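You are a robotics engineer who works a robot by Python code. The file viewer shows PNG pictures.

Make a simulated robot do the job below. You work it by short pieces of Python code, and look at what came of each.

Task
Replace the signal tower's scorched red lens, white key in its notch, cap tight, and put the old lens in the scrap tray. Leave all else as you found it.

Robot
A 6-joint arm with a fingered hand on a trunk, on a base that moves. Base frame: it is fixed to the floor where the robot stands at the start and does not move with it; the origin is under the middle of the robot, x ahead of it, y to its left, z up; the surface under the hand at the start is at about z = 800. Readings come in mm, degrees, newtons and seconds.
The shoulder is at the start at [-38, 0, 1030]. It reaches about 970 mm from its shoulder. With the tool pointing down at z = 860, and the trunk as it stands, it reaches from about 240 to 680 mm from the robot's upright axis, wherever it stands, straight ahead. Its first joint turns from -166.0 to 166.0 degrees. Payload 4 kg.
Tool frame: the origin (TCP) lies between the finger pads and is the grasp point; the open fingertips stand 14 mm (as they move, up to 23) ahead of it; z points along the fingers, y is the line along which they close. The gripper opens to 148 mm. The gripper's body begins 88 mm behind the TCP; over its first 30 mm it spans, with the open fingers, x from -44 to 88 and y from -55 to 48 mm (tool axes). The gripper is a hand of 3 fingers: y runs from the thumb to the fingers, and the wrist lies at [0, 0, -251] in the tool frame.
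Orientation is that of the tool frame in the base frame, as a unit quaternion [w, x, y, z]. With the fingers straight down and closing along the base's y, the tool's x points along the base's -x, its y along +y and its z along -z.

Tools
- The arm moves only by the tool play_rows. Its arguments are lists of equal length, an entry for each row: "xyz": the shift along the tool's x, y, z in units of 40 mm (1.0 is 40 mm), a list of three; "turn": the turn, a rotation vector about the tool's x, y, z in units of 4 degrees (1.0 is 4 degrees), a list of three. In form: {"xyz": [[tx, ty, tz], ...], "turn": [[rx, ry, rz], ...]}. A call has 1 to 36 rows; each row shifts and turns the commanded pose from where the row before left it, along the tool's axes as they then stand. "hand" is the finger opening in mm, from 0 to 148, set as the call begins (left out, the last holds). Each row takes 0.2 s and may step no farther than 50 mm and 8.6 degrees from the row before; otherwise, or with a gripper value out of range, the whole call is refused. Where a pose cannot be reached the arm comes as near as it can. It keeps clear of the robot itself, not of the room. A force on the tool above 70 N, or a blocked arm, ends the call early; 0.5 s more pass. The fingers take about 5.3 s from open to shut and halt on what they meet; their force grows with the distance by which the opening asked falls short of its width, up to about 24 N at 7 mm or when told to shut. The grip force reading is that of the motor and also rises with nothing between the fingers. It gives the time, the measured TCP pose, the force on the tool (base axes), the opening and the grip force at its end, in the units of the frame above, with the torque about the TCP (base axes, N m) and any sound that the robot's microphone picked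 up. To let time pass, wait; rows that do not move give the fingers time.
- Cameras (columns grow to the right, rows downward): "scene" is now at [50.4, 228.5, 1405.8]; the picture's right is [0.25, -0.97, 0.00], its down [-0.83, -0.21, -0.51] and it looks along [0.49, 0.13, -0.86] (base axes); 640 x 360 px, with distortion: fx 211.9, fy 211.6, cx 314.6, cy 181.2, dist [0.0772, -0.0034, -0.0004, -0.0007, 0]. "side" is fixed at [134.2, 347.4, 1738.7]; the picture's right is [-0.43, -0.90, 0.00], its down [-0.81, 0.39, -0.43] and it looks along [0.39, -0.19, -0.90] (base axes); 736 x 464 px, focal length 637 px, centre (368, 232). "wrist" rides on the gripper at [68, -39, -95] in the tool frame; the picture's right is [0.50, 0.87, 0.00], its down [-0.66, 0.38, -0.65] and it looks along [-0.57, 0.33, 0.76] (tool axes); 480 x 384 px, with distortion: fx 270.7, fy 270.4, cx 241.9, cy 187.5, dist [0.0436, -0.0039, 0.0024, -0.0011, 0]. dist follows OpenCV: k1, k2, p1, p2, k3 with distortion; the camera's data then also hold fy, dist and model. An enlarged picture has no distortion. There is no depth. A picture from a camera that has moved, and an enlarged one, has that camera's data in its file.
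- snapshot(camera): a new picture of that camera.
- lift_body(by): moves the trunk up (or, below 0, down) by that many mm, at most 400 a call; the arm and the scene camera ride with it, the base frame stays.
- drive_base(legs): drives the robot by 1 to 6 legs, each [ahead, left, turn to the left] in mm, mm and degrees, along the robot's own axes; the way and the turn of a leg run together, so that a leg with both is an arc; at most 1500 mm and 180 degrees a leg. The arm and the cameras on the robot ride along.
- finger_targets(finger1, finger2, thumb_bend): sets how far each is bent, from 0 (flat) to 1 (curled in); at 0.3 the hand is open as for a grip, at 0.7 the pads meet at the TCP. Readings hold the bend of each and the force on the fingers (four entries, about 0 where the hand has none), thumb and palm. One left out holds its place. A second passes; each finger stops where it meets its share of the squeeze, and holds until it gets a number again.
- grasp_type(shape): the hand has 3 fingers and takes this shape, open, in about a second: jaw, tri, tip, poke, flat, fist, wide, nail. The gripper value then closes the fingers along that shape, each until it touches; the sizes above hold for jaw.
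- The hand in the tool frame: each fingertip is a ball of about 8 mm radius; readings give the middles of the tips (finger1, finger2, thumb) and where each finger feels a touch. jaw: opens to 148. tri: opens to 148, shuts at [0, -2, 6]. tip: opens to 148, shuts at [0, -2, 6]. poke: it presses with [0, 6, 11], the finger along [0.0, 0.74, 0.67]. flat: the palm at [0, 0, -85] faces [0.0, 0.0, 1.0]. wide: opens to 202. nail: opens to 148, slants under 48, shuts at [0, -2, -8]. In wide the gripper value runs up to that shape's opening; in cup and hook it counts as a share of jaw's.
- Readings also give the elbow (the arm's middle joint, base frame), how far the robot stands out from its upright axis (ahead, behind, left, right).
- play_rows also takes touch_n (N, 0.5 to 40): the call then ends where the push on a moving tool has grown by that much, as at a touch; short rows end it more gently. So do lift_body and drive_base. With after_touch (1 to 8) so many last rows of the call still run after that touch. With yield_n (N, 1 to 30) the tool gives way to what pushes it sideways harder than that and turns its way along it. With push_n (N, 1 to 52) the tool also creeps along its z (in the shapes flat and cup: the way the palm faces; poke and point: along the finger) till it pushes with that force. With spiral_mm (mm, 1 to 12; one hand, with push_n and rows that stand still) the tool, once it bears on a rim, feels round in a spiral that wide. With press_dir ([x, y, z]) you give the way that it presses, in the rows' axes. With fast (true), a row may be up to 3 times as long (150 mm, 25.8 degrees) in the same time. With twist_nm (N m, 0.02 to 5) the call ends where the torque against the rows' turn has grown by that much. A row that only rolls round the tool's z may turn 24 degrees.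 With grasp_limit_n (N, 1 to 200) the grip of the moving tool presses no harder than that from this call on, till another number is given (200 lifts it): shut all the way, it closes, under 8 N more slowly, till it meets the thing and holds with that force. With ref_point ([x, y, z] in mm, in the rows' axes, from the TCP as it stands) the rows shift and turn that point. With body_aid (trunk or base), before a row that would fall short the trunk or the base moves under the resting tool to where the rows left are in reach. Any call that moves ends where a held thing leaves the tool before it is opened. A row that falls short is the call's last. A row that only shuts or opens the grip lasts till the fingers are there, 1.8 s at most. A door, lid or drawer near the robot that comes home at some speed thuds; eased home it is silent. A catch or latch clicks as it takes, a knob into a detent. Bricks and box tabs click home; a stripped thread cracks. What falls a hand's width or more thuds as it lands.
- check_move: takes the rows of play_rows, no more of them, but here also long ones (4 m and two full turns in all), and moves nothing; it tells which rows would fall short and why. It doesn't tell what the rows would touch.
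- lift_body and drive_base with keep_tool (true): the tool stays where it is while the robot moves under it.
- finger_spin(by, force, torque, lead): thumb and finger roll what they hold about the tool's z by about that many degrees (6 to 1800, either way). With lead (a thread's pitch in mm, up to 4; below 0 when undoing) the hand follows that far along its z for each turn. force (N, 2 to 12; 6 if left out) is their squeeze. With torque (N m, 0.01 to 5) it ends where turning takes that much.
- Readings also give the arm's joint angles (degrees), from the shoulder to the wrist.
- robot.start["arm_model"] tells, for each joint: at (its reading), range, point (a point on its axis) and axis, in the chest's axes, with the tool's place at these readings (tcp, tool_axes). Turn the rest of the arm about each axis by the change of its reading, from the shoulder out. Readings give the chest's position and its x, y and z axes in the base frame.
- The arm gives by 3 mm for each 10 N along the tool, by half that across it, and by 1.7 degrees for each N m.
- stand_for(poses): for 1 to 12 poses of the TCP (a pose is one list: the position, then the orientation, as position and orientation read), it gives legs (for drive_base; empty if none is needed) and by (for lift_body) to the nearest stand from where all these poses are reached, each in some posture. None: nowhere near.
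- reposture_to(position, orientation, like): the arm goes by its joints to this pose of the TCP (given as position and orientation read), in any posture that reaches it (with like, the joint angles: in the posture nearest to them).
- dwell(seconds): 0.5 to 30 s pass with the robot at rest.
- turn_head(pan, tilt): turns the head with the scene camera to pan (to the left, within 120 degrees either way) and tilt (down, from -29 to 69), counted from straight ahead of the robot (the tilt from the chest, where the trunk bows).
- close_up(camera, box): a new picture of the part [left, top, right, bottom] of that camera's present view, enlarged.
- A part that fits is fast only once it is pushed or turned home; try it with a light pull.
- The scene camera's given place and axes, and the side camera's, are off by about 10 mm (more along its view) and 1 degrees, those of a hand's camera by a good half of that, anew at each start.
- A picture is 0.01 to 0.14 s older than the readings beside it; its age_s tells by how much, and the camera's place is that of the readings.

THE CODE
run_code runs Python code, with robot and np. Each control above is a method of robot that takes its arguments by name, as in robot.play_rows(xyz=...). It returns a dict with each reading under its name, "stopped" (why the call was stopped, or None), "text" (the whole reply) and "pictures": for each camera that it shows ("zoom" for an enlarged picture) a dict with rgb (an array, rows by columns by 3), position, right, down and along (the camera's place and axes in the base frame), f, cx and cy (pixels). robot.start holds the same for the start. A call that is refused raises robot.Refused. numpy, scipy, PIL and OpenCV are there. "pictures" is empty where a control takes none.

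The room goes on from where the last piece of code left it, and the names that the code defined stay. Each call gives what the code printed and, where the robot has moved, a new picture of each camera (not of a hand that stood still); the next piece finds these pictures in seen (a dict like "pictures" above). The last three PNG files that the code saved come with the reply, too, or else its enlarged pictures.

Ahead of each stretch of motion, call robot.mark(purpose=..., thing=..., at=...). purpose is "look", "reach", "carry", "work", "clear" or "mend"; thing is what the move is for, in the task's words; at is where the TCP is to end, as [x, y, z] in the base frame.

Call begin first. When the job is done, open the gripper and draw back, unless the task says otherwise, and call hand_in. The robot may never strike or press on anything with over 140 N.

Request:
begin()

```text
The code runs in /workdir/runs/start0.
time: 0.0
position: [343.7, 37.5, 1182.0]
orientation: [0.0, 0.0, 1.0, 0.001]
contact_force: [0.2, -0.6, 0.2]
wrist_torque: [0.0, -0.03, 0.02]
finger_gap: 147.9
grasp_force: 0.1
shape: jaw
bend: [0.3, 0.3, 0.3]
finger forces: [0.0, 0.0, 0.0, 0.1, 0.0, 0.1]
fingertips: [[71.1, 40.6, 6.4], [-70.7, 40.8, 5.8], [-0.6, -81.7, 5.7]]
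joint angles: [-7.0, -10.8, 0.0, 91.8, -1.3, 88.3, -83.1]
elbow: [-1.3, -2.8, 1405.1]
trunk travel left (down, up): [-181.0, 136.0]
robot x, y, heading: [3.9, -1.6, 0.2]
stands out: [426.0, 312.0, 348.0, 260.0]
chest position: [-68.2, -0.1, 1036.0]
chest axes: [[0.9826, 0.0, -0.1855], [0.0, 1.0, 0.0], [0.1855, 0.0, 0.9826]]
head pan, tilt: [14.2, 59.4]
at 0 s; pictures: scene, wrist, side
```

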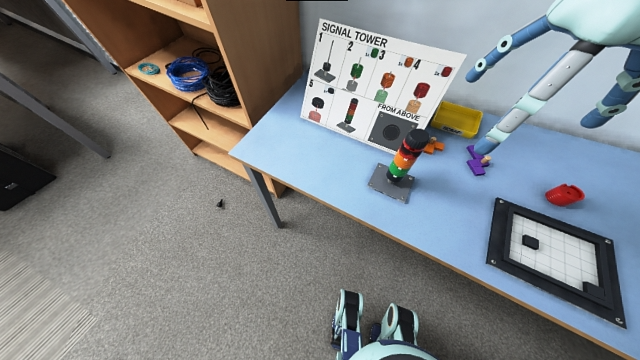

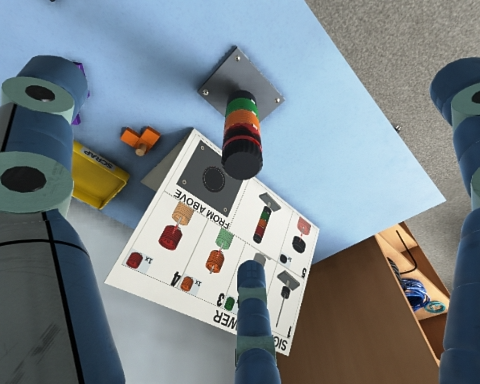

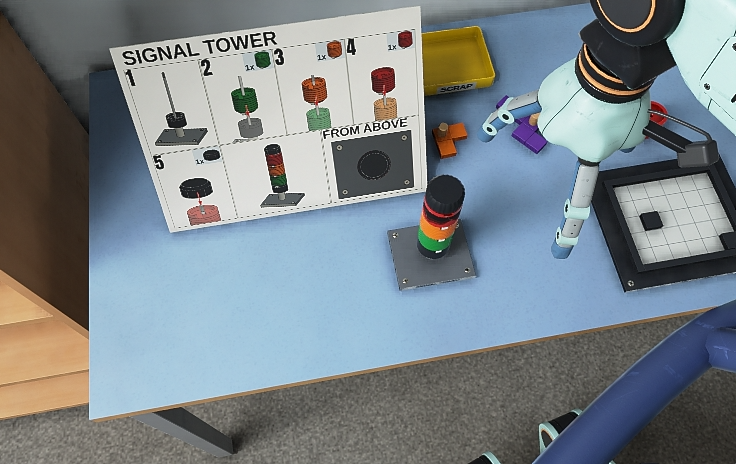

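```python
from PIL import Image
print(robot.start.keys())
print(robot.start['arm_model'])
def cu(cam, box, name=None):
    r = robot.close_up(camera=cam, box=box)
    p = r['pictures']['zoom']
    if name: Image.fromarray(p['rgb']).save(name)
    return p
a=cu('side',[380,160,500,300],'a.png')
b=cu('side',[100,0,440,240],'b.png')
c=cu('scene',[525,165,605,225],'c.png')
print({k:v for k,v in a.items() if k!='rgb'}, a['rgb'].shape)
```

```text
dict_keys(['stopped', 'text', 'time', 'position', 'orientation', 'contact_force', 'wrist_torque', 'finger_gap', 'grasp_force', 'shape', 'bend', 'finger forces', 'fingertips', 'joint angles', 'elbow', 'trunk travel left (down, up)', 'robot x, y, heading', 'stands out', 'chest position', 'chest axes', 'head pan, tilt', 'pictures', 'arm_model'])
{'at': [-7.0, -10.8, 0.0, 91.85, -1.3, 88.32, -83.08], 'range': [[-164.0, 164.0], [-84.0, 118.0], [0.0, 0.0], [2.0, 147.0], [-164.0, 164.0], [-115.0, 115.0], [-172.0, 172.0]], 'point': [[30.0, 0.0, -167.5], [30.0, 0.0, 0.0], [9.1, -2.6, 110.3], [-2.6, -4.0, 374.9], [100.0, 8.6, 429.7], [330.4, 36.9, 466.2], [343.4, 36.9, 397.4]], 'axis': [[0.0, 0.0, -1.0], [-0.1218, 0.9925, 0.0], [0.0, 0.0, 0.0], [-0.1218, 0.9925, 0.0], [0.9805, 0.1204, 0.1556], [-0.1183, 0.9927, -0.0224], [0.1858, 0.0, -0.9826]], 'slides': [False, False, False, False, False, False, False], 'tcp': [377.0, 36.9, 219.9], 'tool_axes': [[-0.9826, 0.0, -0.1858], [0.0, 1.0, 0.0], [0.1858, 0.0, -0.9826]]}
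{'position': array([ 134.2,  347.4, 1738.7]), 'right': array([-0.4286, -0.9035,  0.    ]), 'down': array([-0.8145,  0.3864, -0.4327]), 'along': array([ 0.3909, -0.1855, -0.9016]), 'f': 2112.6, 'cx': 129.4, 'cy': 238.6, 'age_s': 0.06} (464, 736, 3)
at 0 s; pictures: a.png, b.png, c.png
```

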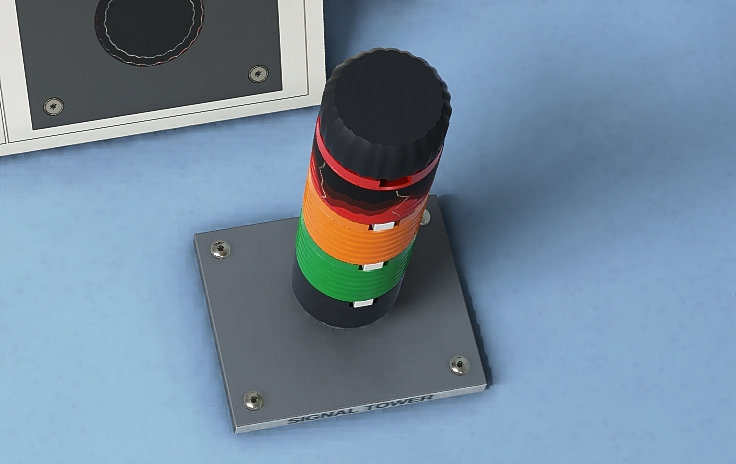

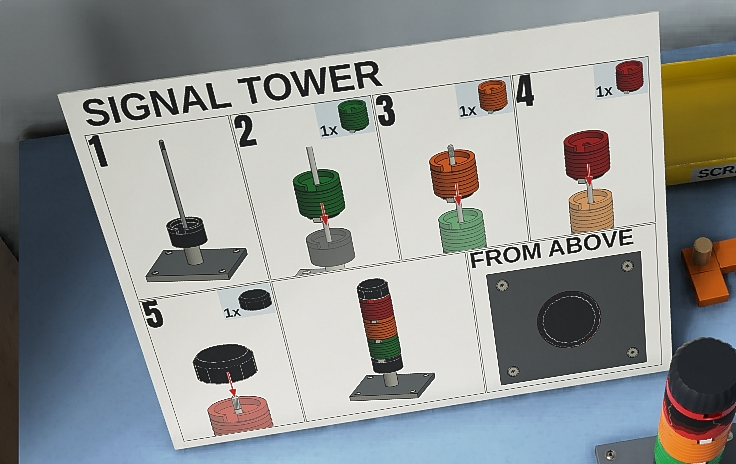

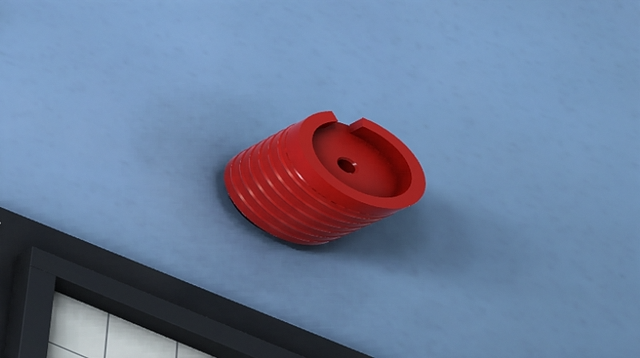

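```python
a=cu('side',[280,25,425,135],'a.png')
b=cu('side',[160,140,330,232],'b.png')
c=cu('scene',[360,120,450,210],'c.png')
```

```text
at 0 s; pictures: a.png, b.png, c.png
```

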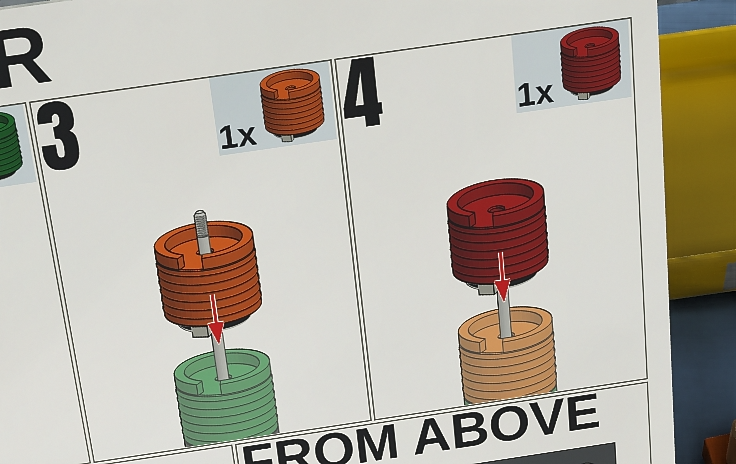

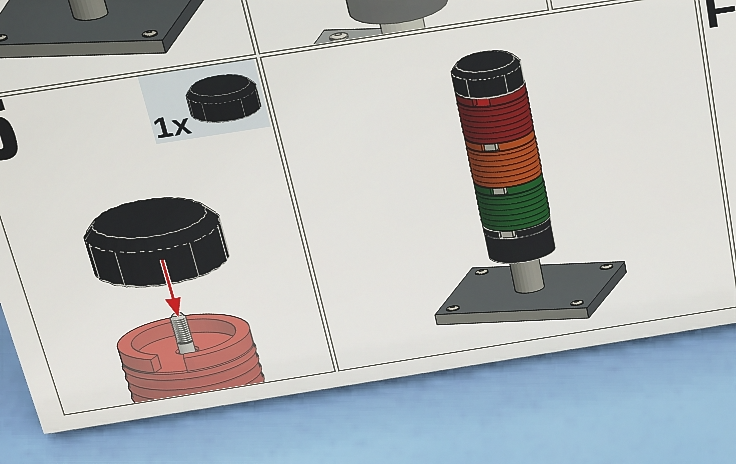

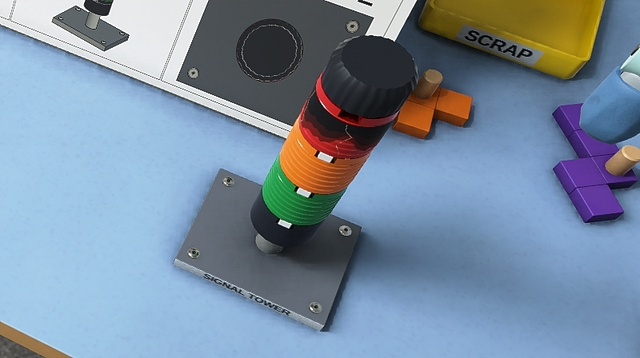

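```python
a=cu('wrist',[190,40,295,190],'a.png')
b=cu('side',[400,10,540,120],'b.png')
c=cu('side',[610,80,720,150],'c.png')
```

```text
at 0 s; pictures: a.png, b.png, c.png
```

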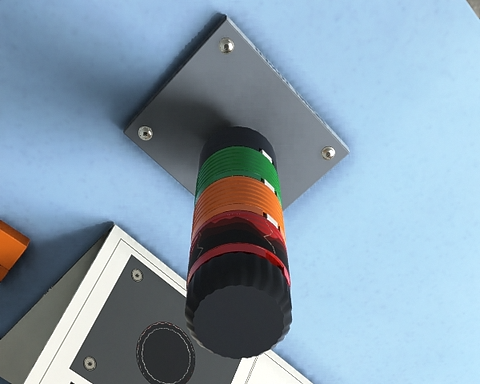

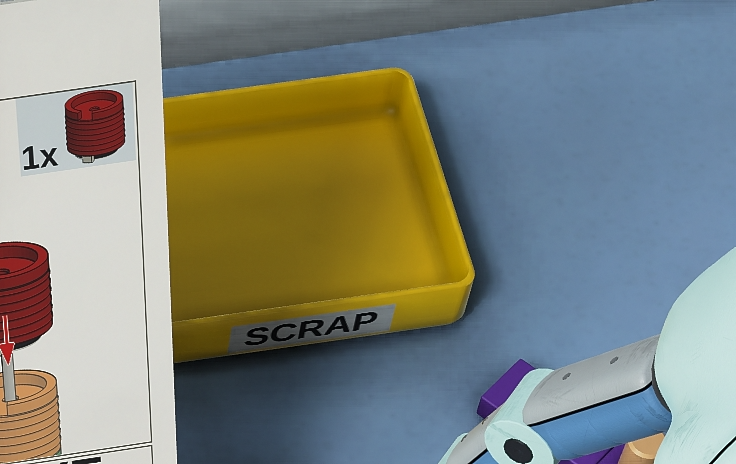

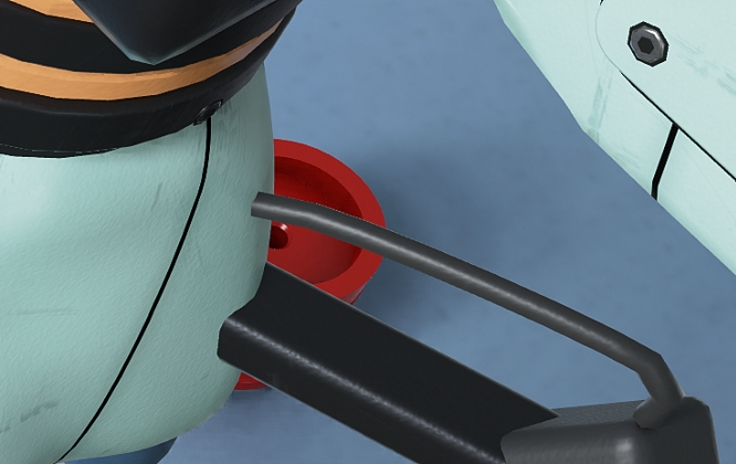

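```python
import cv2
from scipy.spatial.transform import Rotation as Rot
from scipy.optimize import least_squares
def ray(p,u,v):
    if 'dist' in p and p['dist'] is not None:
        K=np.array([[p['f'],0,p['cx']],[0,p.get('fy',p['f']),p['cy']],[0,0,1]])
        x,y=cv2.undistortPoints(np.array([[[u,v]]],float),K,np.array(p['dist'],float))[0,0]
    else:
        x,y=(u-p['cx'])/p['f'],(v-p['cy'])/p['f']
    d=x*np.array(p['right'])+y*np.array(p['down'])+np.array(p['along'])
    return np.array(p['position'],float), d/np.linalg.norm(d)
def onz(p,u,v,z):
    o,d=ray(p,u,v); return o+d*(z-o[2])/d[2]
def tri(*obs):
    A=np.zeros((3,3));b=np.zeros(3)
    R=[ray(*o) for o in obs]
    for o,d in R:
        M=np.eye(3)-np.outer(d,d);A+=M;b+=M@o
    X=np.linalg.solve(A,b)
    return X,[round(float(np.linalg.norm(np.cross(X-o,d))),1) for o,d in R]
def proj(p,X):
    X=np.atleast_2d(X)-np.array(p['position'])
    x=X@np.array(p['right']);y=X@np.array(p['down']);z=X@np.array(p['along'])
    return np.c_[p['cx']+p['f']*x/z,p['cy']+p['f']*y/z]
np.set_printoptions(precision=1,suppress=True)
S0=cu('side',[380,160,500,300],'a.png')
C0=cu('scene',[360,120,450,210],'b.png')
W0=cu('wrist',[190,40,295,190],'c.png')
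for p in (S0,C0,W0): print({k:v for k,v in p.items() if k!='rgb'})
print({k:v for k,v in robot.start['pictures']['wrist'].items() if k!='rgb'})
def crop(p,u,v,r=30,s=6):
    im=Image.fromarray(p['rgb']).crop((int(u-r),int(v-r),int(u+r),int(v+r))).resize((2*r*s,2*r*s),Image.BICUBIC)
    return im
print('FL',tri((S0,253.5,400),(C0,193.5,253),(W0,328,153)))
print('FR',tri((S0,459.5,365),(C0,314.5,307),(W0,226.5,45.5)))
print('BL',tri((S0,220,249),(C0,228,181)))
print('BR',tri((C0,345,230),(W0,145,133)))
print('cap',tri((S0,389,99),(C0,377,62),(W0,238,322)))
```

```text
{'position': array([ 134.2,  347.4, 1738.7]), 'right': array([-0.4, -0.9,  0. ]), 'down': array([-0.8,  0.4, -0.4]), 'along': array([ 0.4, -0.2, -0.9]), 'f': 2112.6, 'cx': 129.4, 'cy': 238.6, 'age_s': 0.06}
{'position': array([  50.4,  228.5, 1405.8]), 'right': array([ 0.2, -1. ,  0. ]), 'down': array([-0.8, -0.2, -0.5]), 'along': array([ 0.5,  0.1, -0.9]), 'f': 849.6, 'cx': -34.2, 'cy': 243.2, 'age_s': 0.036}
{'position': array([ 276.6,   -1.8, 1277.2]), 'right': array([-0.5,  0.9, -0. ]), 'down': array([0.7, 0.4, 0.7]), 'along': array([ 0.6,  0.3, -0.8]), 'f': 698.1, 'cx': 238.2, 'cy': 377.5, 'age_s': 0.018}
{'position': array([ 276.6,   -1.8, 1277.2]), 'right': array([-0.5,  0.9, -0. ]), 'down': array([0.7, 0.4, 0.7]), 'along': array([ 0.6,  0.3, -0.8]), 'f': 270.7, 'cx': 241.9, 'cy': 187.5, 'fy': 270.4, 'dist': array([ 0., -0.,  0., -0.,  0.]), 'model': 'radial', 'age_s': 0.018}
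FL (array([418. , 142.3, 831.9]), [10.5, 5.7, 7.3])
FR (array([391. ,  50.5, 837.6]), [10.5, 6.4, 6.3])
BL (array([522.2, 111.6, 788.3]), [2.0, 2.0])
BR (array([449.8,  31.6, 853.4]), [0.4, 0.4])
cap (array([ 440.9,   86.1, 1034.1]), [9.2, 5.1, 8.6])
at 0 s; pictures: a.png, b.png, c.png
```

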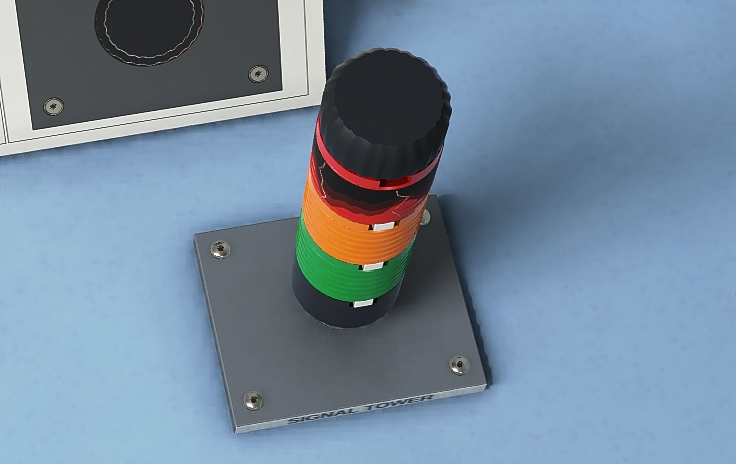

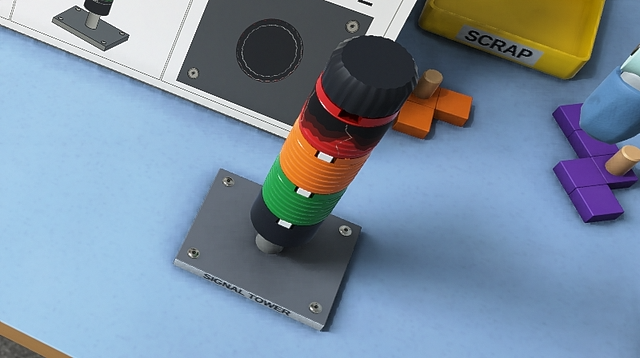

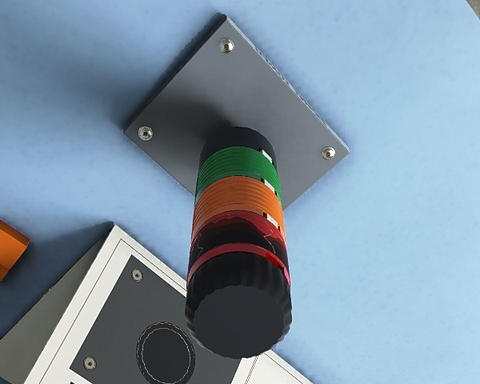

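```python
S1=cu('side',[460,80,660,270],'a.png')
C1=cu('scene',[450,20,640,180],'b.png')
W1=cu('wrist',[0,0,480,384],'c.png')
```

```text
at 0 s; pictures: a.png, b.png, c.png
```

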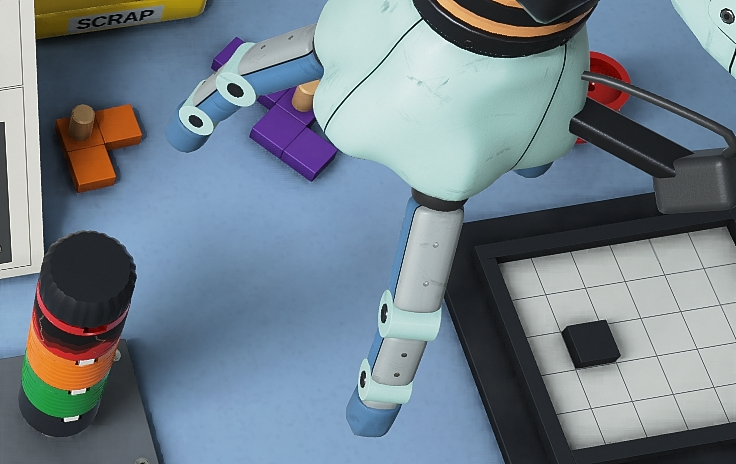

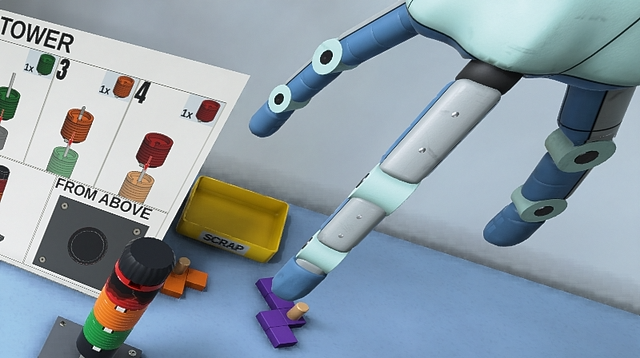

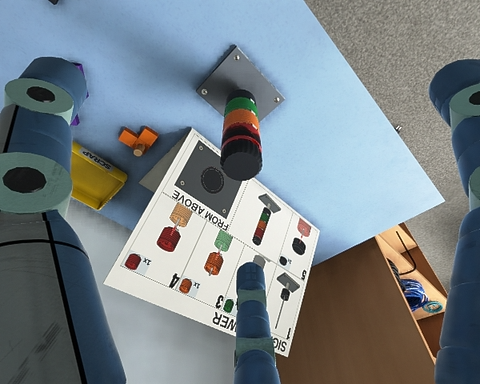

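```python
S2=cu('side',[576,150,736,300],'a.png')
C2=cu('scene',[475,180,640,335],'b.png')
W2=cu('wrist',[100,120,330,360],'c.png')
```

```text
at 0 s; pictures: a.png, b.png, c.png
```

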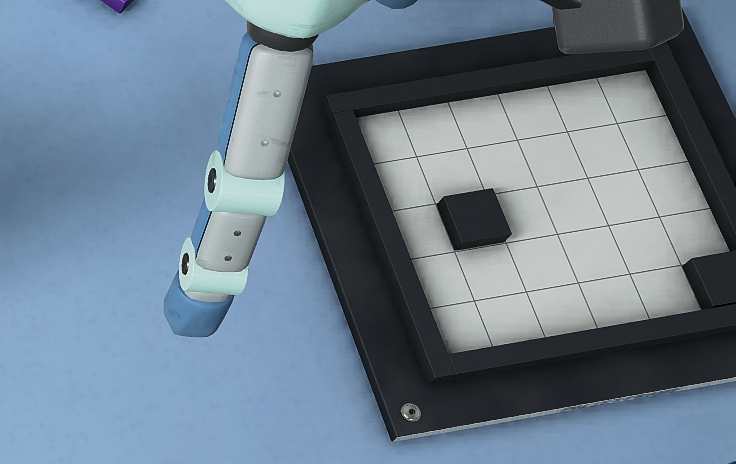

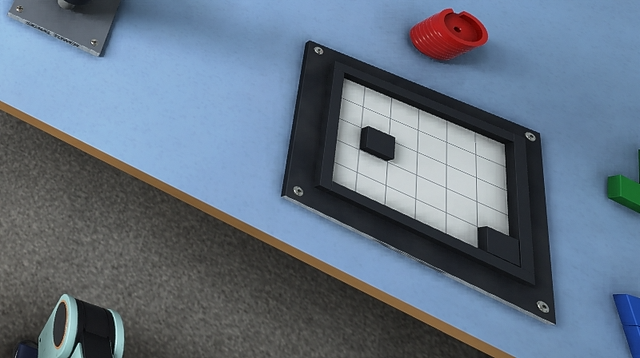

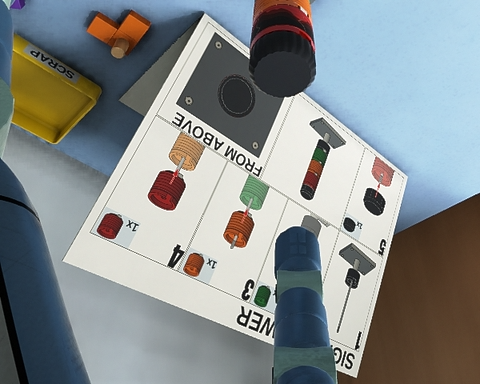

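```python
S3=cu('side',[100,0,440,240],'a.png')
C3=cu('scene',[290,10,480,160],'b.png')
W3=cu('wrist',[60,100,200,220],'c.png')
```

```text
at 0 s; pictures: a.png, b.png, c.png
```

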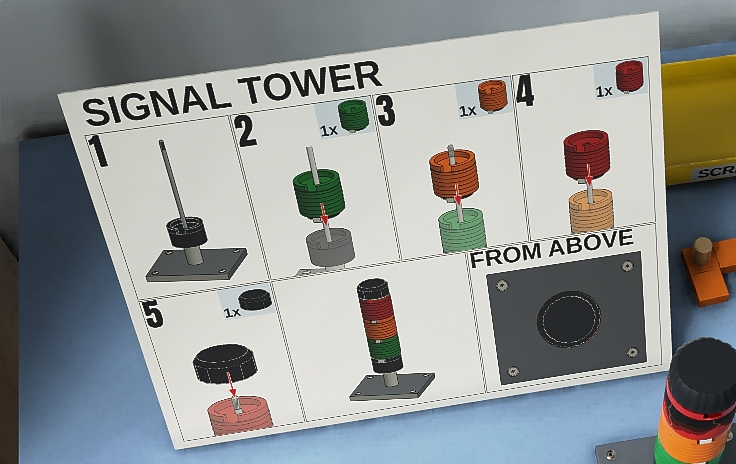

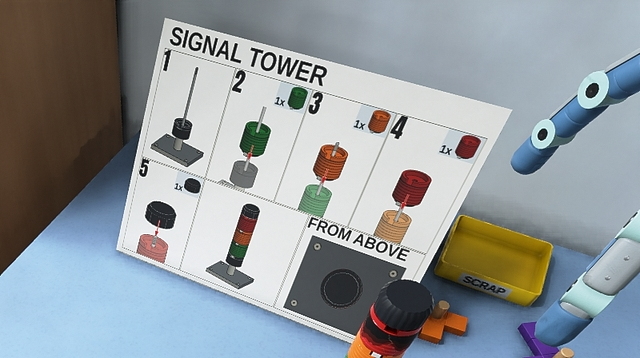

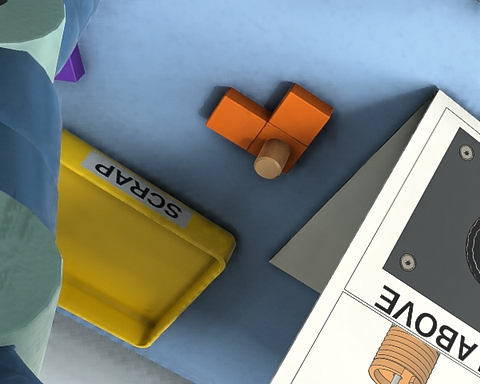

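```python
S4=cu('side',[40,380,160,455],'a.png')
C4=cu('scene',[190,125,280,180],'b.png')
W4=cu('wrist',[400,165,480,235],'c.png')
st=robot.start
def Rq(q): return Rot.from_quat([q[1],q[2],q[3],q[0]]).as_matrix()
R0=Rq(st['orientation']);P0=np.array(st['position'])
tips=(R0@np.array(st['fingertips']).T).T+P0
print(tips)
for p in (S1,C1,W1): print(proj(p,tips))
```

```text
[[ 272.6   78.1 1175.7]
 [ 414.4   78.3 1176.3]
 [ 344.3  -44.2 1176.1]]
[[367.3 439.5]
 [186.4 163.7]
 [519.3 185.4]]
[[256.9 296.9]
 [237.9 142.3]
 [457.  245.1]]
[[436.3  82.5]
 [241.7 272. ]
 [ 48.3  85.2]]
at 0 s; pictures: a.png, b.png, c.png
```

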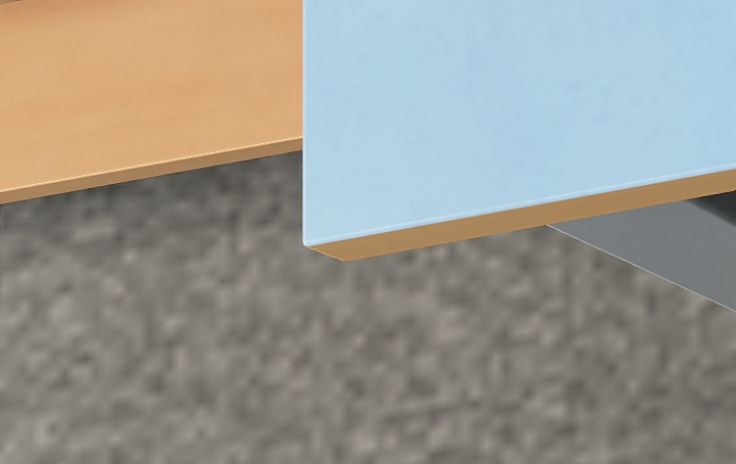

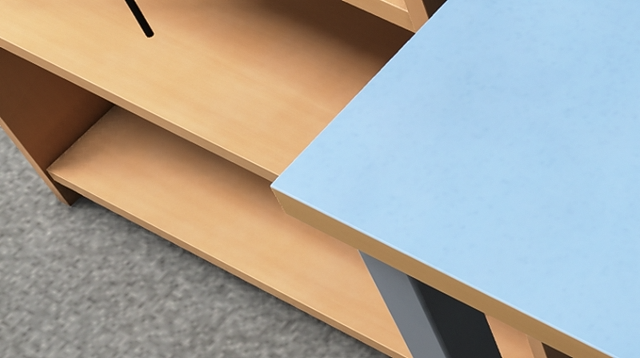

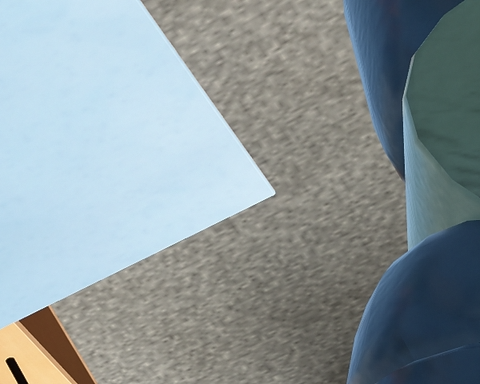

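```python
def camname(p):
    return p['cam']
for p in (S0,S1,S2,S3,S4): p['cam']='side'
for p in (C0,C1,C2,C3,C4): p['cam']='scene'
for p in (W0,W1,W2,W3,W4): p['cam']='wrist'
def cu(cam, box, name=None):
    r = robot.close_up(camera=cam, box=[int(round(b)) for b in box])
    p = dict(r['pictures']['zoom']); p['cam']=cam
    if name: Image.fromarray(p['rgb']).save(name)
    return p
CAL={'side':np.zeros(6),'scene':np.zeros(6),'wrist':np.zeros(6)}
def fix(p,cal=None):
    c=(cal or CAL)[p['cam']]
    R=np.c_[p['right'],p['down'],p['along']]
    R2=R@Rot.from_rotvec(np.radians(c[3:])).as_matrix()
    q=dict(p);q['position']=np.array(p['position'])+R@c[:3]
    q['right'],q['down'],q['along']=R2.T
    return q
OBS={
'FL':[(S0,253.5,400),(C0,193.5,253),(W0,328,153)],
'FR':[(S0,459.5,365),(C0,314.5,307),(W0,226.5,45.5)],
'BL':[(S0,220,249),(C0,228,181)],
'BR':[(C0,345,230),(W0,145,133)],
'cap':[(S0,389,99),(C0,377,62),(W0,238,322)],
'sTL':[(S3,58,94),(C3,165,18),(W2,358,378)],
'sTR':[(S3,659,11.5),(C3,512,110),(W2,63,260)],
'sBL':[(S3,176,449),(C3,116,250),(W2,408,176)],
'sBR':[(S0,324,106),(W3,438,88)],
'pTL':[(S3,502.5,285.5),(C3,317,246),(W2,248,142)],
'pTR':[(S3,627.5,266),(C3,393,274),(W3,408,262)],
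'pBL':[(S3,513,371.5),(C3,293,302.5)],
'pBR':[(S3,632,352.5),(W3,466,152)],
'knob':[(S1,83,113),(W3,267,167),(C0,433,76)],
'puzS':[(S2,411,411),(C2,298,190)],
'corner':[(S4,304,245),(C4,271,187),(W4,276,194)],
}
KNOWN=[(tips[0],S1,370,416,3),(tips[1],S1,186,135,3),(tips[0],C1,289,281,3),(tips[1],C1,263,123,3),(tips[2],C1,502,229,3),
(tips[1],W1,251,276,3),(tips[0],W1,458,88,5),(tips[2],W1,58,84,5)]
PLANES={'screw':['FL','FR','BL','BR']}
ZPRI={'corner':(800,8)}
def bundle(verbose=True):
    names=list(OBS)
    X0=np.array([tri(*[(fix(p),u,v) for p,u,v in OBS[n]])[0] for n in names])
    cams=['side','scene','wrist']
    def un(x):
        return {c:x[6*i:6*i+6] for i,c in enumerate(cams)}, dict(zip(names,x[18:].reshape(-1,3)))
    def res(x,rep=False):
        cal,X=un(x);r=[];cache={}
        def F(p):
            if id(p) not in cache: cache[id(p)]=fix(p,cal)
            return cache[id(p)]
        for n in names:
            for p,u,v in OBS[n]:
                e=proj(F(p),X[n])[0]-[u,v]
                s=max(1.0,p['f']/1500)
                r+=list(e/s)
                if rep and np.abs(e/s).max()>1.8: print('  res',n,p['cam'],e)
        for Xk,p,u,v,s in KNOWN:
            e=proj(F(p),Xk)[0]-[u,v]; r+=list(e/s)
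            if rep: print('  known',p['cam'],e)
        for c in cams:
            k=0.6 if c=='wrist' else 1
            r+=list(cal[c]/(k*np.array([7,7,12,.7,.7,.7])))
        for g in PLANES.values():
            z=np.array([X[n][2] for n in g]); r+=list((z-z.mean())/0.2)
        for n,(z,s) in ZPRI.items(): r.append((X[n][2]-z)/s)
        m=np.mean([X[n] for n in PLANES['screw']],0)
        r+=list((m-X['cap'])[:2]/0.4)
        return np.array(r)
    x=np.r_[np.concatenate([CAL[c] for c in cams]),X0.ravel()]
    s=least_squares(res,x,loss='soft_l1',f_scale=2)
    cal,X=un(s.x); res(s.x,verbose)
    cov=np.linalg.inv(s.jac.T@s.jac);sd=np.sqrt(np.diag(cov))[18:].reshape(-1,3)
    if verbose:
        for c in cams: print(c,np.round(cal[c],2).tolist())
        for n,d in zip(names,sd): print(n,X[n],d)
    return cal,X
CAL,XP=bundle()
```

```text
res pTL side [-0.2 -1.9]
  res pTL scene [0.6 3.3]
  res pTL wrist [ 2.4 -0. ]
  known side [-0.1 -0.2]
  known side [ 1.1 -1.7]
  known scene [0.8 2.7]
  known scene [0.1 0. ]
  known scene [-0.7 -0.3]
  known wrist [-0.2 -0.5]
  known wrist [-1.3 -2.7]
  known wrist [3.3 3.8]
side [1.28, 0.26, 13.25, -0.97, 0.13, -0.22]
scene [-4.19, 3.95, 17.82, -0.06, -0.16, 0.14]
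wrist [-6.25, -1.68, 1.86, 0.0, 0.11, -0.01]
FL [418.7 144.7 812. ] [1.6 1.4 3.6]
FR [393.5  50.7 812. ] [1.4 1.1 3.6]
BL [493.9 125.  812. ] [2.  1.4 3.6]
BR [468.7  30.4 812. ] [1.8 1.3 3.6]
cap [ 443.6   87.7 1016.5] [1.5 1.  1.9]
sTL [ 794.9  406.3 1066.1] [4.9 3.5 3. ]
sTR [ 688.6    2.8 1065.3] [3.5 1.9 2.5]
sBL [652.  444.4 806. ] [4.  3.8 5. ]
sBR [547.5  40.5 800.1] [2.7 1.5 4.7]
pTL [637.  154.3 885.3] [3.7 2.  4.4]
pTR [603.1  59.8 896.2] [2.9 1.5 3.6]
pBL [589.3 168.5 828.5] [3.9 2.1 6. ]
pBR [565.7  70.  824.2] [2.8 1.5 4.4]
knob [631.1 -31.2 832.3] [3.4 1.9 4.5]
puzS [ 270.1 -167.   808.5] [2.3 4.3 7.1]
corner [426.2 638.1 799.3] [3.1 5.1 4.5]
at 0 s; pictures: none, as the robot has not moved
```

```python
S5=cu('side',[380,170,503,248],'a.png')
C5=cu('scene',[360,124,467,184],'b.png')
W5=cu('wrist',[200,105,290,185],'c.png')
for p,n in ((S5,'a'),(C5,'b'),(W5,'c')):
    im=Image.fromarray(p['rgb']); im=im.resize((im.width*2,im.height*2),Image.BICUBIC); im.save(n+'.png')
```

```text
at 0 s; pictures: a.png, b.png, c.png
```

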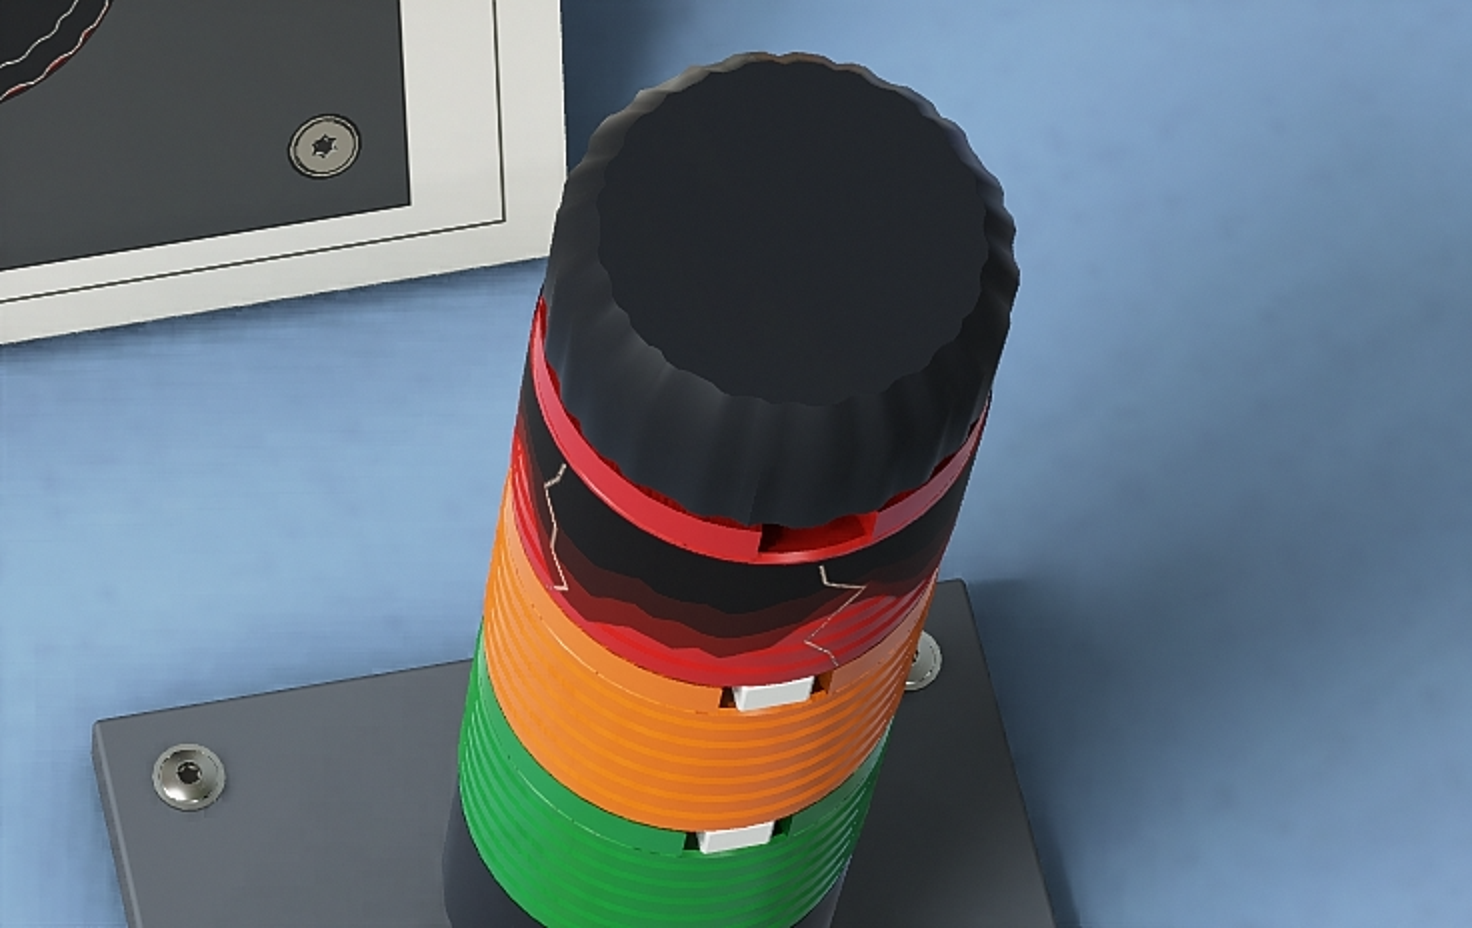

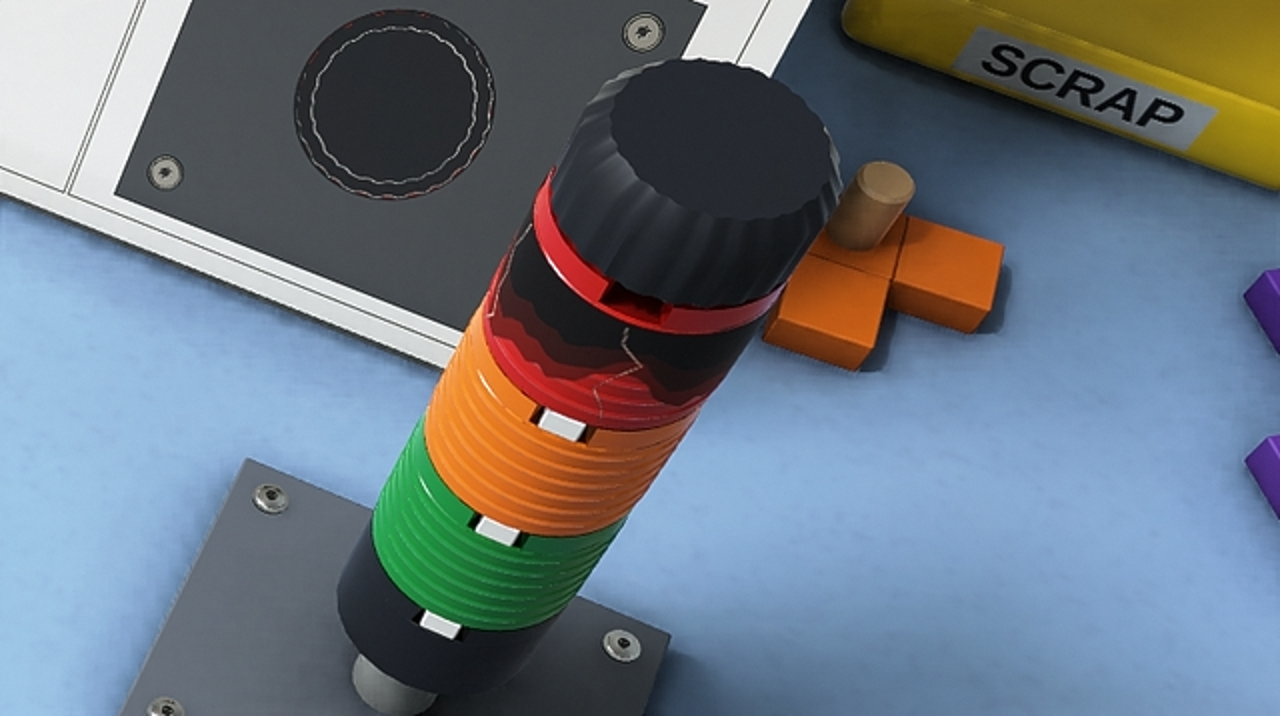

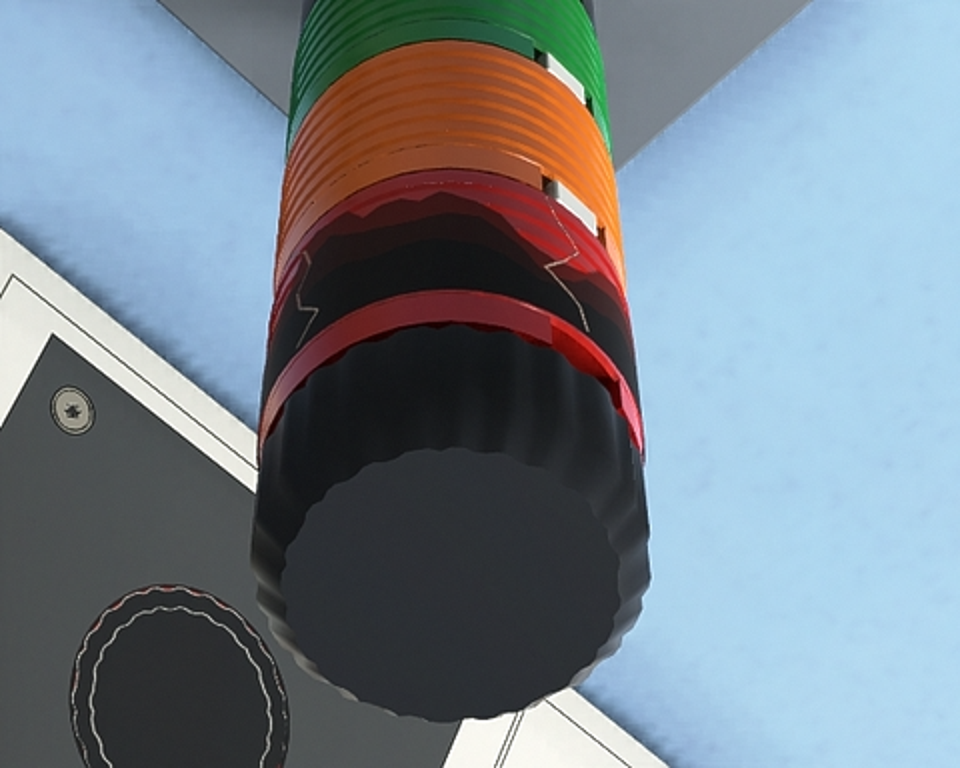

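```python
def h(p,u,v,s=2): return (p,(u+.5)/s-.5,(v+.5)/s-.5)
OBS['cap']=[h(S5,793,233),h(C5,720,140),h(W5,451,584)]
OBS['keyR']=[h(S5,774,695),h(C5,563,425),h(W5,576,207)]
OBS['keyO']=[h(S5,737,838),h(C5,498,531),h(W5,566,77)]
OBS['notchL']=[h(S5,762,527),h(C5,614,281),h(W5,617,407)]
OBS['notchR']=[h(S5,877,512),h(C5,671,304),h(W5,552,343)]
OBS['crack']=[h(S5,864,588),h(C5,641,366),h(W5,546,268)]
OBS['pTL']=[(S3,502.5,285.5),(C3,317,246)]
OBS['pBL']=[(S3,513,371.5),h(C5,165,172)]
OBS['pBR']=[h(S5,324,146),(W3,466,152),h(C5,643,32)]
OBS['knob']=[(S1,83,113),(W3,267,167),h(C5,886,183)]
CAL,XP=bundle()
T=XP['cap'][:2]
for n in ('keyR','keyO','notchL','notchR','crack'):
    d=XP[n][:2]-T; print(n,np.hypot(*d),np.degrees(np.arctan2(d[1],d[0])))
C6=cu('scene',[535,173,595,217],'a.png')
im=Image.fromarray(C6['rgb']); im.resize((im.width*2,im.height*2),Image.BICUBIC).save('a.png')
S6=cu('side',[610,80,720,150],'b.png')
```

```text
res pBR side [132.  -18.7]
  res pBR wrist [0.4 3.6]
  res pBR scene [ -1.5 116.5]
  known side [-0.8 -0.4]
  known side [ 0.3 -2.1]
  known scene [1.9 3.1]
  known scene [0.8 0.3]
  known scene [-0.3  0.1]
  known wrist [ 0.3 -0.8]
  known wrist [-1.1 -2.8]
  known wrist [4.8 3.6]
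side [1.29, 0.5, 13.67, -0.96, 0.17, -0.23]
scene [-5.31, 3.46, 17.87, -0.1, -0.08, 0.17]
wrist [-6.72, -1.48, 1.58, 0.02, 0.16, 0.0]
FL [418.4 144.6 812.4] [1.5 1.3 3.7]
FR [393.2  50.6 812.3] [1.4 1.1 3.7]
BL [493.5 124.8 812.4] [1.9 1.4 3.7]
BR [468.5  30.4 812.3] [1.7 1.2 3.7]
cap [ 443.3   87.6 1016.8] [1.4 0.9 1.9]
sTL [ 793.8  405.8 1066.5] [4.8 3.5 2.9]
sTR [ 688.     2.8 1065.6] [3.5 1.9 2.4]
sBL [650.9 443.7 807.1] [4.  3.8 5. ]
sBR [546.7  40.3 801.3] [2.7 1.5 4.7]
pTL [626.6 157.7 899.3] [3.9 2.  4.9]
pTR [602.6  59.7 896.8] [2.9 1.5 3.5]
pBL [589.5 167.7 827.3] [3.4 1.9 4.8]
pBR [521.9  58.7 896.3] [2.4 1.4 3.6]
knob [630.4 -31.4 832.6] [3.4 1.9 4.4]
puzS [ 270.  -167.9  807.6] [2.2 4.2 6.9]
corner [425.5 637.  800.6] [3.1 5.  4.4]
keyR [419.8  94.  953.1] [1.3 1.  2.4]
keyO [419.7  94.  913.3] [1.4 1.  2.7]
notchL [422.1  99.5 996.1] [1.3 0.9 2. ]
notchR [418.8  87.9 995.5] [1.3 0.9 2. ]
crack [418.1  87.3 978. ] [1.3 0.9 2.2]
keyR 24.362103492184804 164.88716374313424
keyO 24.410174227022228 164.91565394857338
notchL 24.315678081492415 150.63197968825096
notchR 24.528727938756575 179.22551215654133
crack 25.20203803070431 -179.24725160247985
at 0 s; pictures: a.png, b.png
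```

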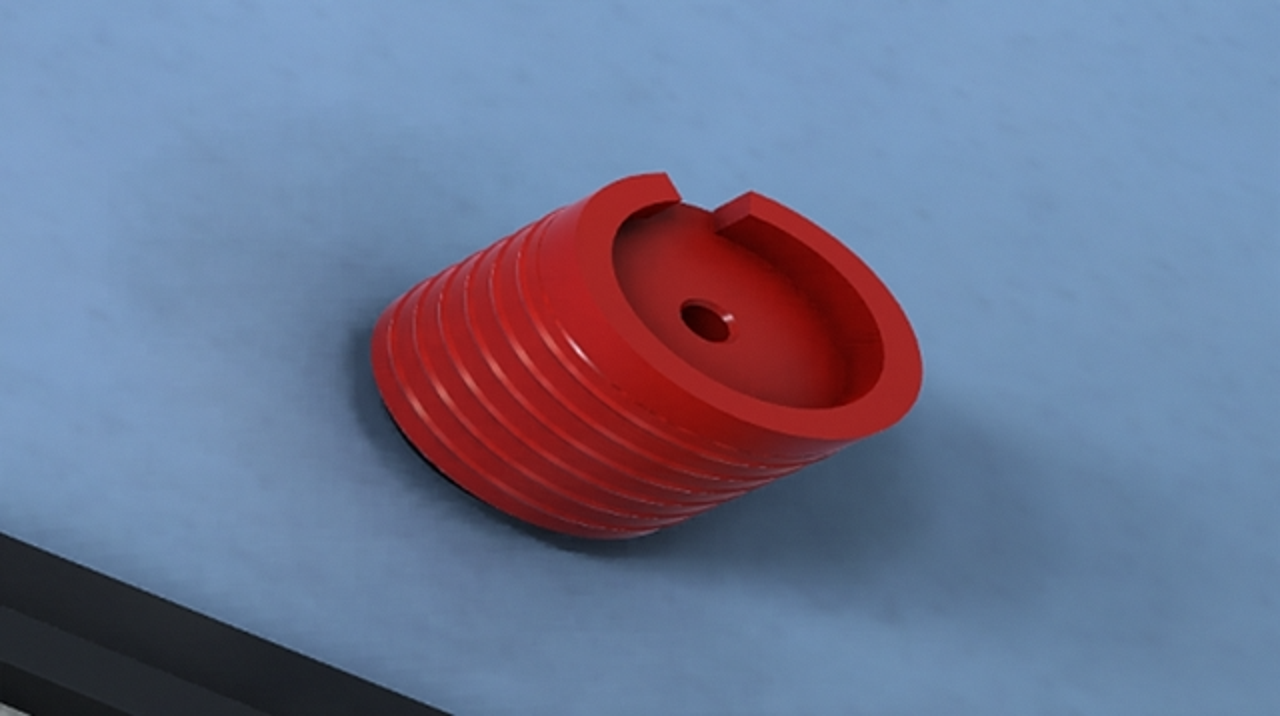

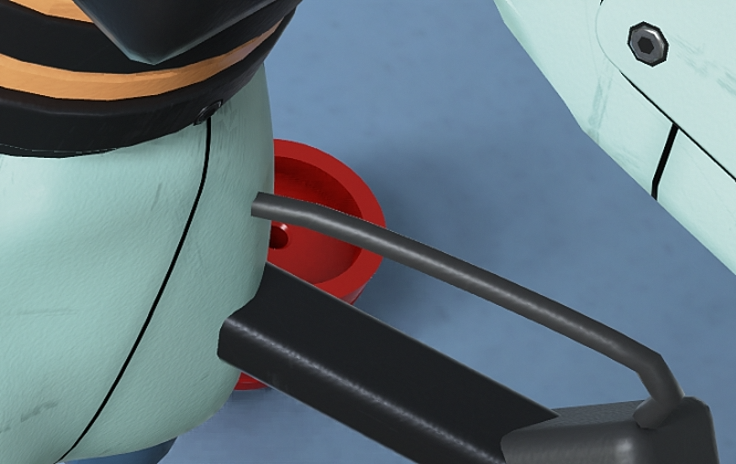

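```python
OBS['pBR']=[h(S5,324,146),(W3,466,152)]
OBS['pTR']=[(S3,627.5,266),h(C5,643,32),(W3,408,262)]
CAL,XP=bundle(False)
print(CAL,XP['cap'],XP['keyR'],XP['FL'])
def Z(o,z): return onz(fix(o[0]),o[1],o[2],z)
def circfit(P):
    P=np.array(P)[:,:2]
    A=np.c_[2*P,np.ones(len(P))];s=np.linalg.lstsq(A,(P**2).sum(1),rcond=None)[0]
    r=np.sqrt(s[2]+s[0]**2+s[1]**2);return s[:2],round(r,2),round(np.std(np.linalg.norm(P-s[:2],axis=1)),2)
for z in (842,846,850):
    pts=[Z(h(C6,u,v),z) for u,v in [(666,172),(752,192),(922,370),(830,440),(578,235),(640,360),(860,265),(610,181)]]
    c,r,s=circfit(pts);m=(pts[0]+pts[1])/2
    print(z,c,r,s,np.degrees(np.arctan2(*(m[:2]-c)[::-1])),np.linalg.norm(pts[0]-pts[1]))
print(tri((fix(C6),354,160),(fix(S6),277,236)))
S7=cu('side',[400,10,540,120],'a.png')
C7=cu('scene',[420,90,500,150],'b.png')
C8=cu('scene',[380,100,640,340],'c.png')
```

```text
{'side': array([ 1.6,  0.3, 13.9, -1. ,  0.1, -0.2]), 'scene': array([-5.5,  3.9, 17.9, -0.1, -0.1,  0.1]), 'wrist': array([-6.7, -1.4,  1.6,  0. ,  0.1,  0. ])} [ 443.3   87.6 1016.8] [419.8  93.9 953.2] [418.3 144.6 812.5]
842 [ 501.6 -359. ] 25.19 0.38 -2.8733721385590245 13.01410784663758
846 [ 498.3 -354.6] 25.0 0.37 -2.8733721385470243 12.918833469103623
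850 [ 495.  -350.3] 24.82 0.37 -2.8733721385327526 12.823559091569564
(array([ 497.1, -352.6,  841.5]), [0.2, 0.2])
at 0 s; pictures: a.png, b.png, c.png
```

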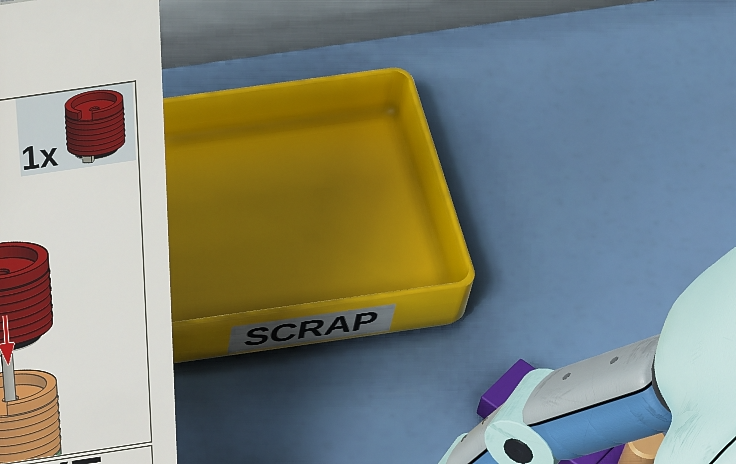

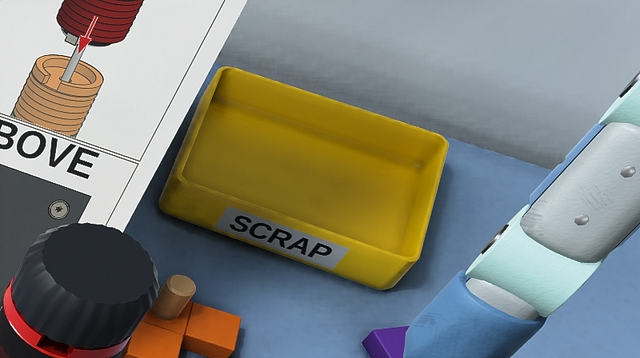

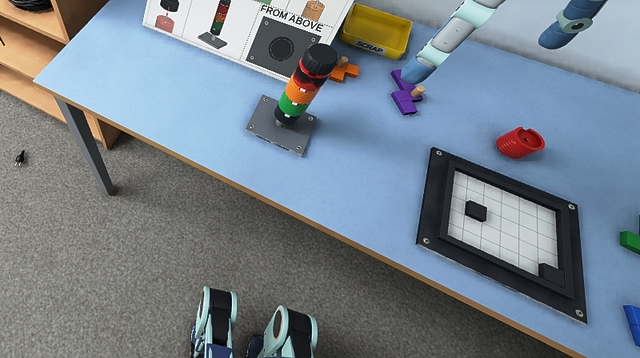

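```python
print('BR',tri((fix(S7),408,70),(fix(C7),447,139)))
print('FR',tri((fix(S7),471,279),(fix(C7),416,259)))
for z in (835,):
  for u,v in [(447,139),(416,259),(220,68),(174,178)]: print(onz(fix(C7),u,v,z))
print('sheet back foot',onz(fix(W3),270,262,800))
print('wall',onz(fix(S7),165,68,800),onz(fix(S7),640,2,800))
print('table front',onz(fix(C8),35,80,800),onz(fix(C8),580,350,800))
print('puzzle',[onz(fix(C8),u,v,805) for u,v in [(432,147),(416,243),(588,322),(578,204)]])
print('purple',[onz(fix(S1),u,v,812) for u,v in [(236,38),(250,134),(312,180),(337,150)]])
print('orange',[onz(fix(S1),u,v,812) for u,v in [(56,120),(132,104),(143,135),(116,180),(79,188)]])
def Rdown(yaw):
    # yaw: direction of tool x in base, deg
    a=np.radians(yaw);x=np.array([np.cos(a),np.sin(a),0]);z=np.array([0,0,-1.]);return np.c_[x,np.cross(z,x),z]
def quat(R):
    q=Rot.from_matrix(R).as_quat();return [float(q[3]),float(q[0]),float(q[1]),float(q[2])]
for pose in ([443,88,1010],[443,88,1100],[497,-353,830],[780,-90,850],[750,-110,850],[750,-110,950]):
    r=robot.stand_for(poses=[pose+quat(Rdown(180))]);print(pose,r['text'])
```

```text
BR (array([ 794.1, -193.2,  830.9]), [0.1, 0.1])
FR (array([ 685.6, -162.6,  831. ]), [0.8, 0.8])
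[ 788.7 -190.2  835. ]
[ 681.2 -160.7  835. ]
[821.9 -59.1 835. ]
[714.4 -28.5 835. ]
sheet back foot [734.1  -7.9 800. ]
wall [ 863.5 -114.   800. ] [ 807.  -326.1  800. ]
table front [429.7 633.6 800. ] [ 162.6 -370.1  800. ]
puzzle [array([ 463.8, -207.2,  805. ]), array([ 262.6, -152.2,  805. ]), array([ 204.2, -390.1,  805. ]), array([ 405.2, -443.9,  805. ])]
purple [array([ 652. , -169.6,  812. ]), array([ 577.3, -137. ,  812. ]), array([ 527. , -156.5,  812. ]), array([ 540.5, -184.9,  812. ])]
orange [array([644.8, -20.2, 812. ]), array([634. , -74.7, 812. ]), array([608.2, -69.2, 812. ]), array([584.1, -34.7, 812. ]), array([589.2,  -8.8, 812. ])]
[443, 88, 1010] legs: []
by: 0.0
[443, 88, 1100] legs: []
by: 0.0
[497, -353, 830] legs: [[75.0, 0.0, 0.0]]
by: 0.0
[780, -90, 850] legs: [[300.0, 75.0, 0.0]]
by: -100.0
[750, -110, 850] legs: [[225.0, -75.0, 0.0]]
by: -100.0
[750, -110, 950] legs: [[300.0, 75.0, 0.0]]
by: -100.0
at 0 s; pictures: scene, wrist, side
```

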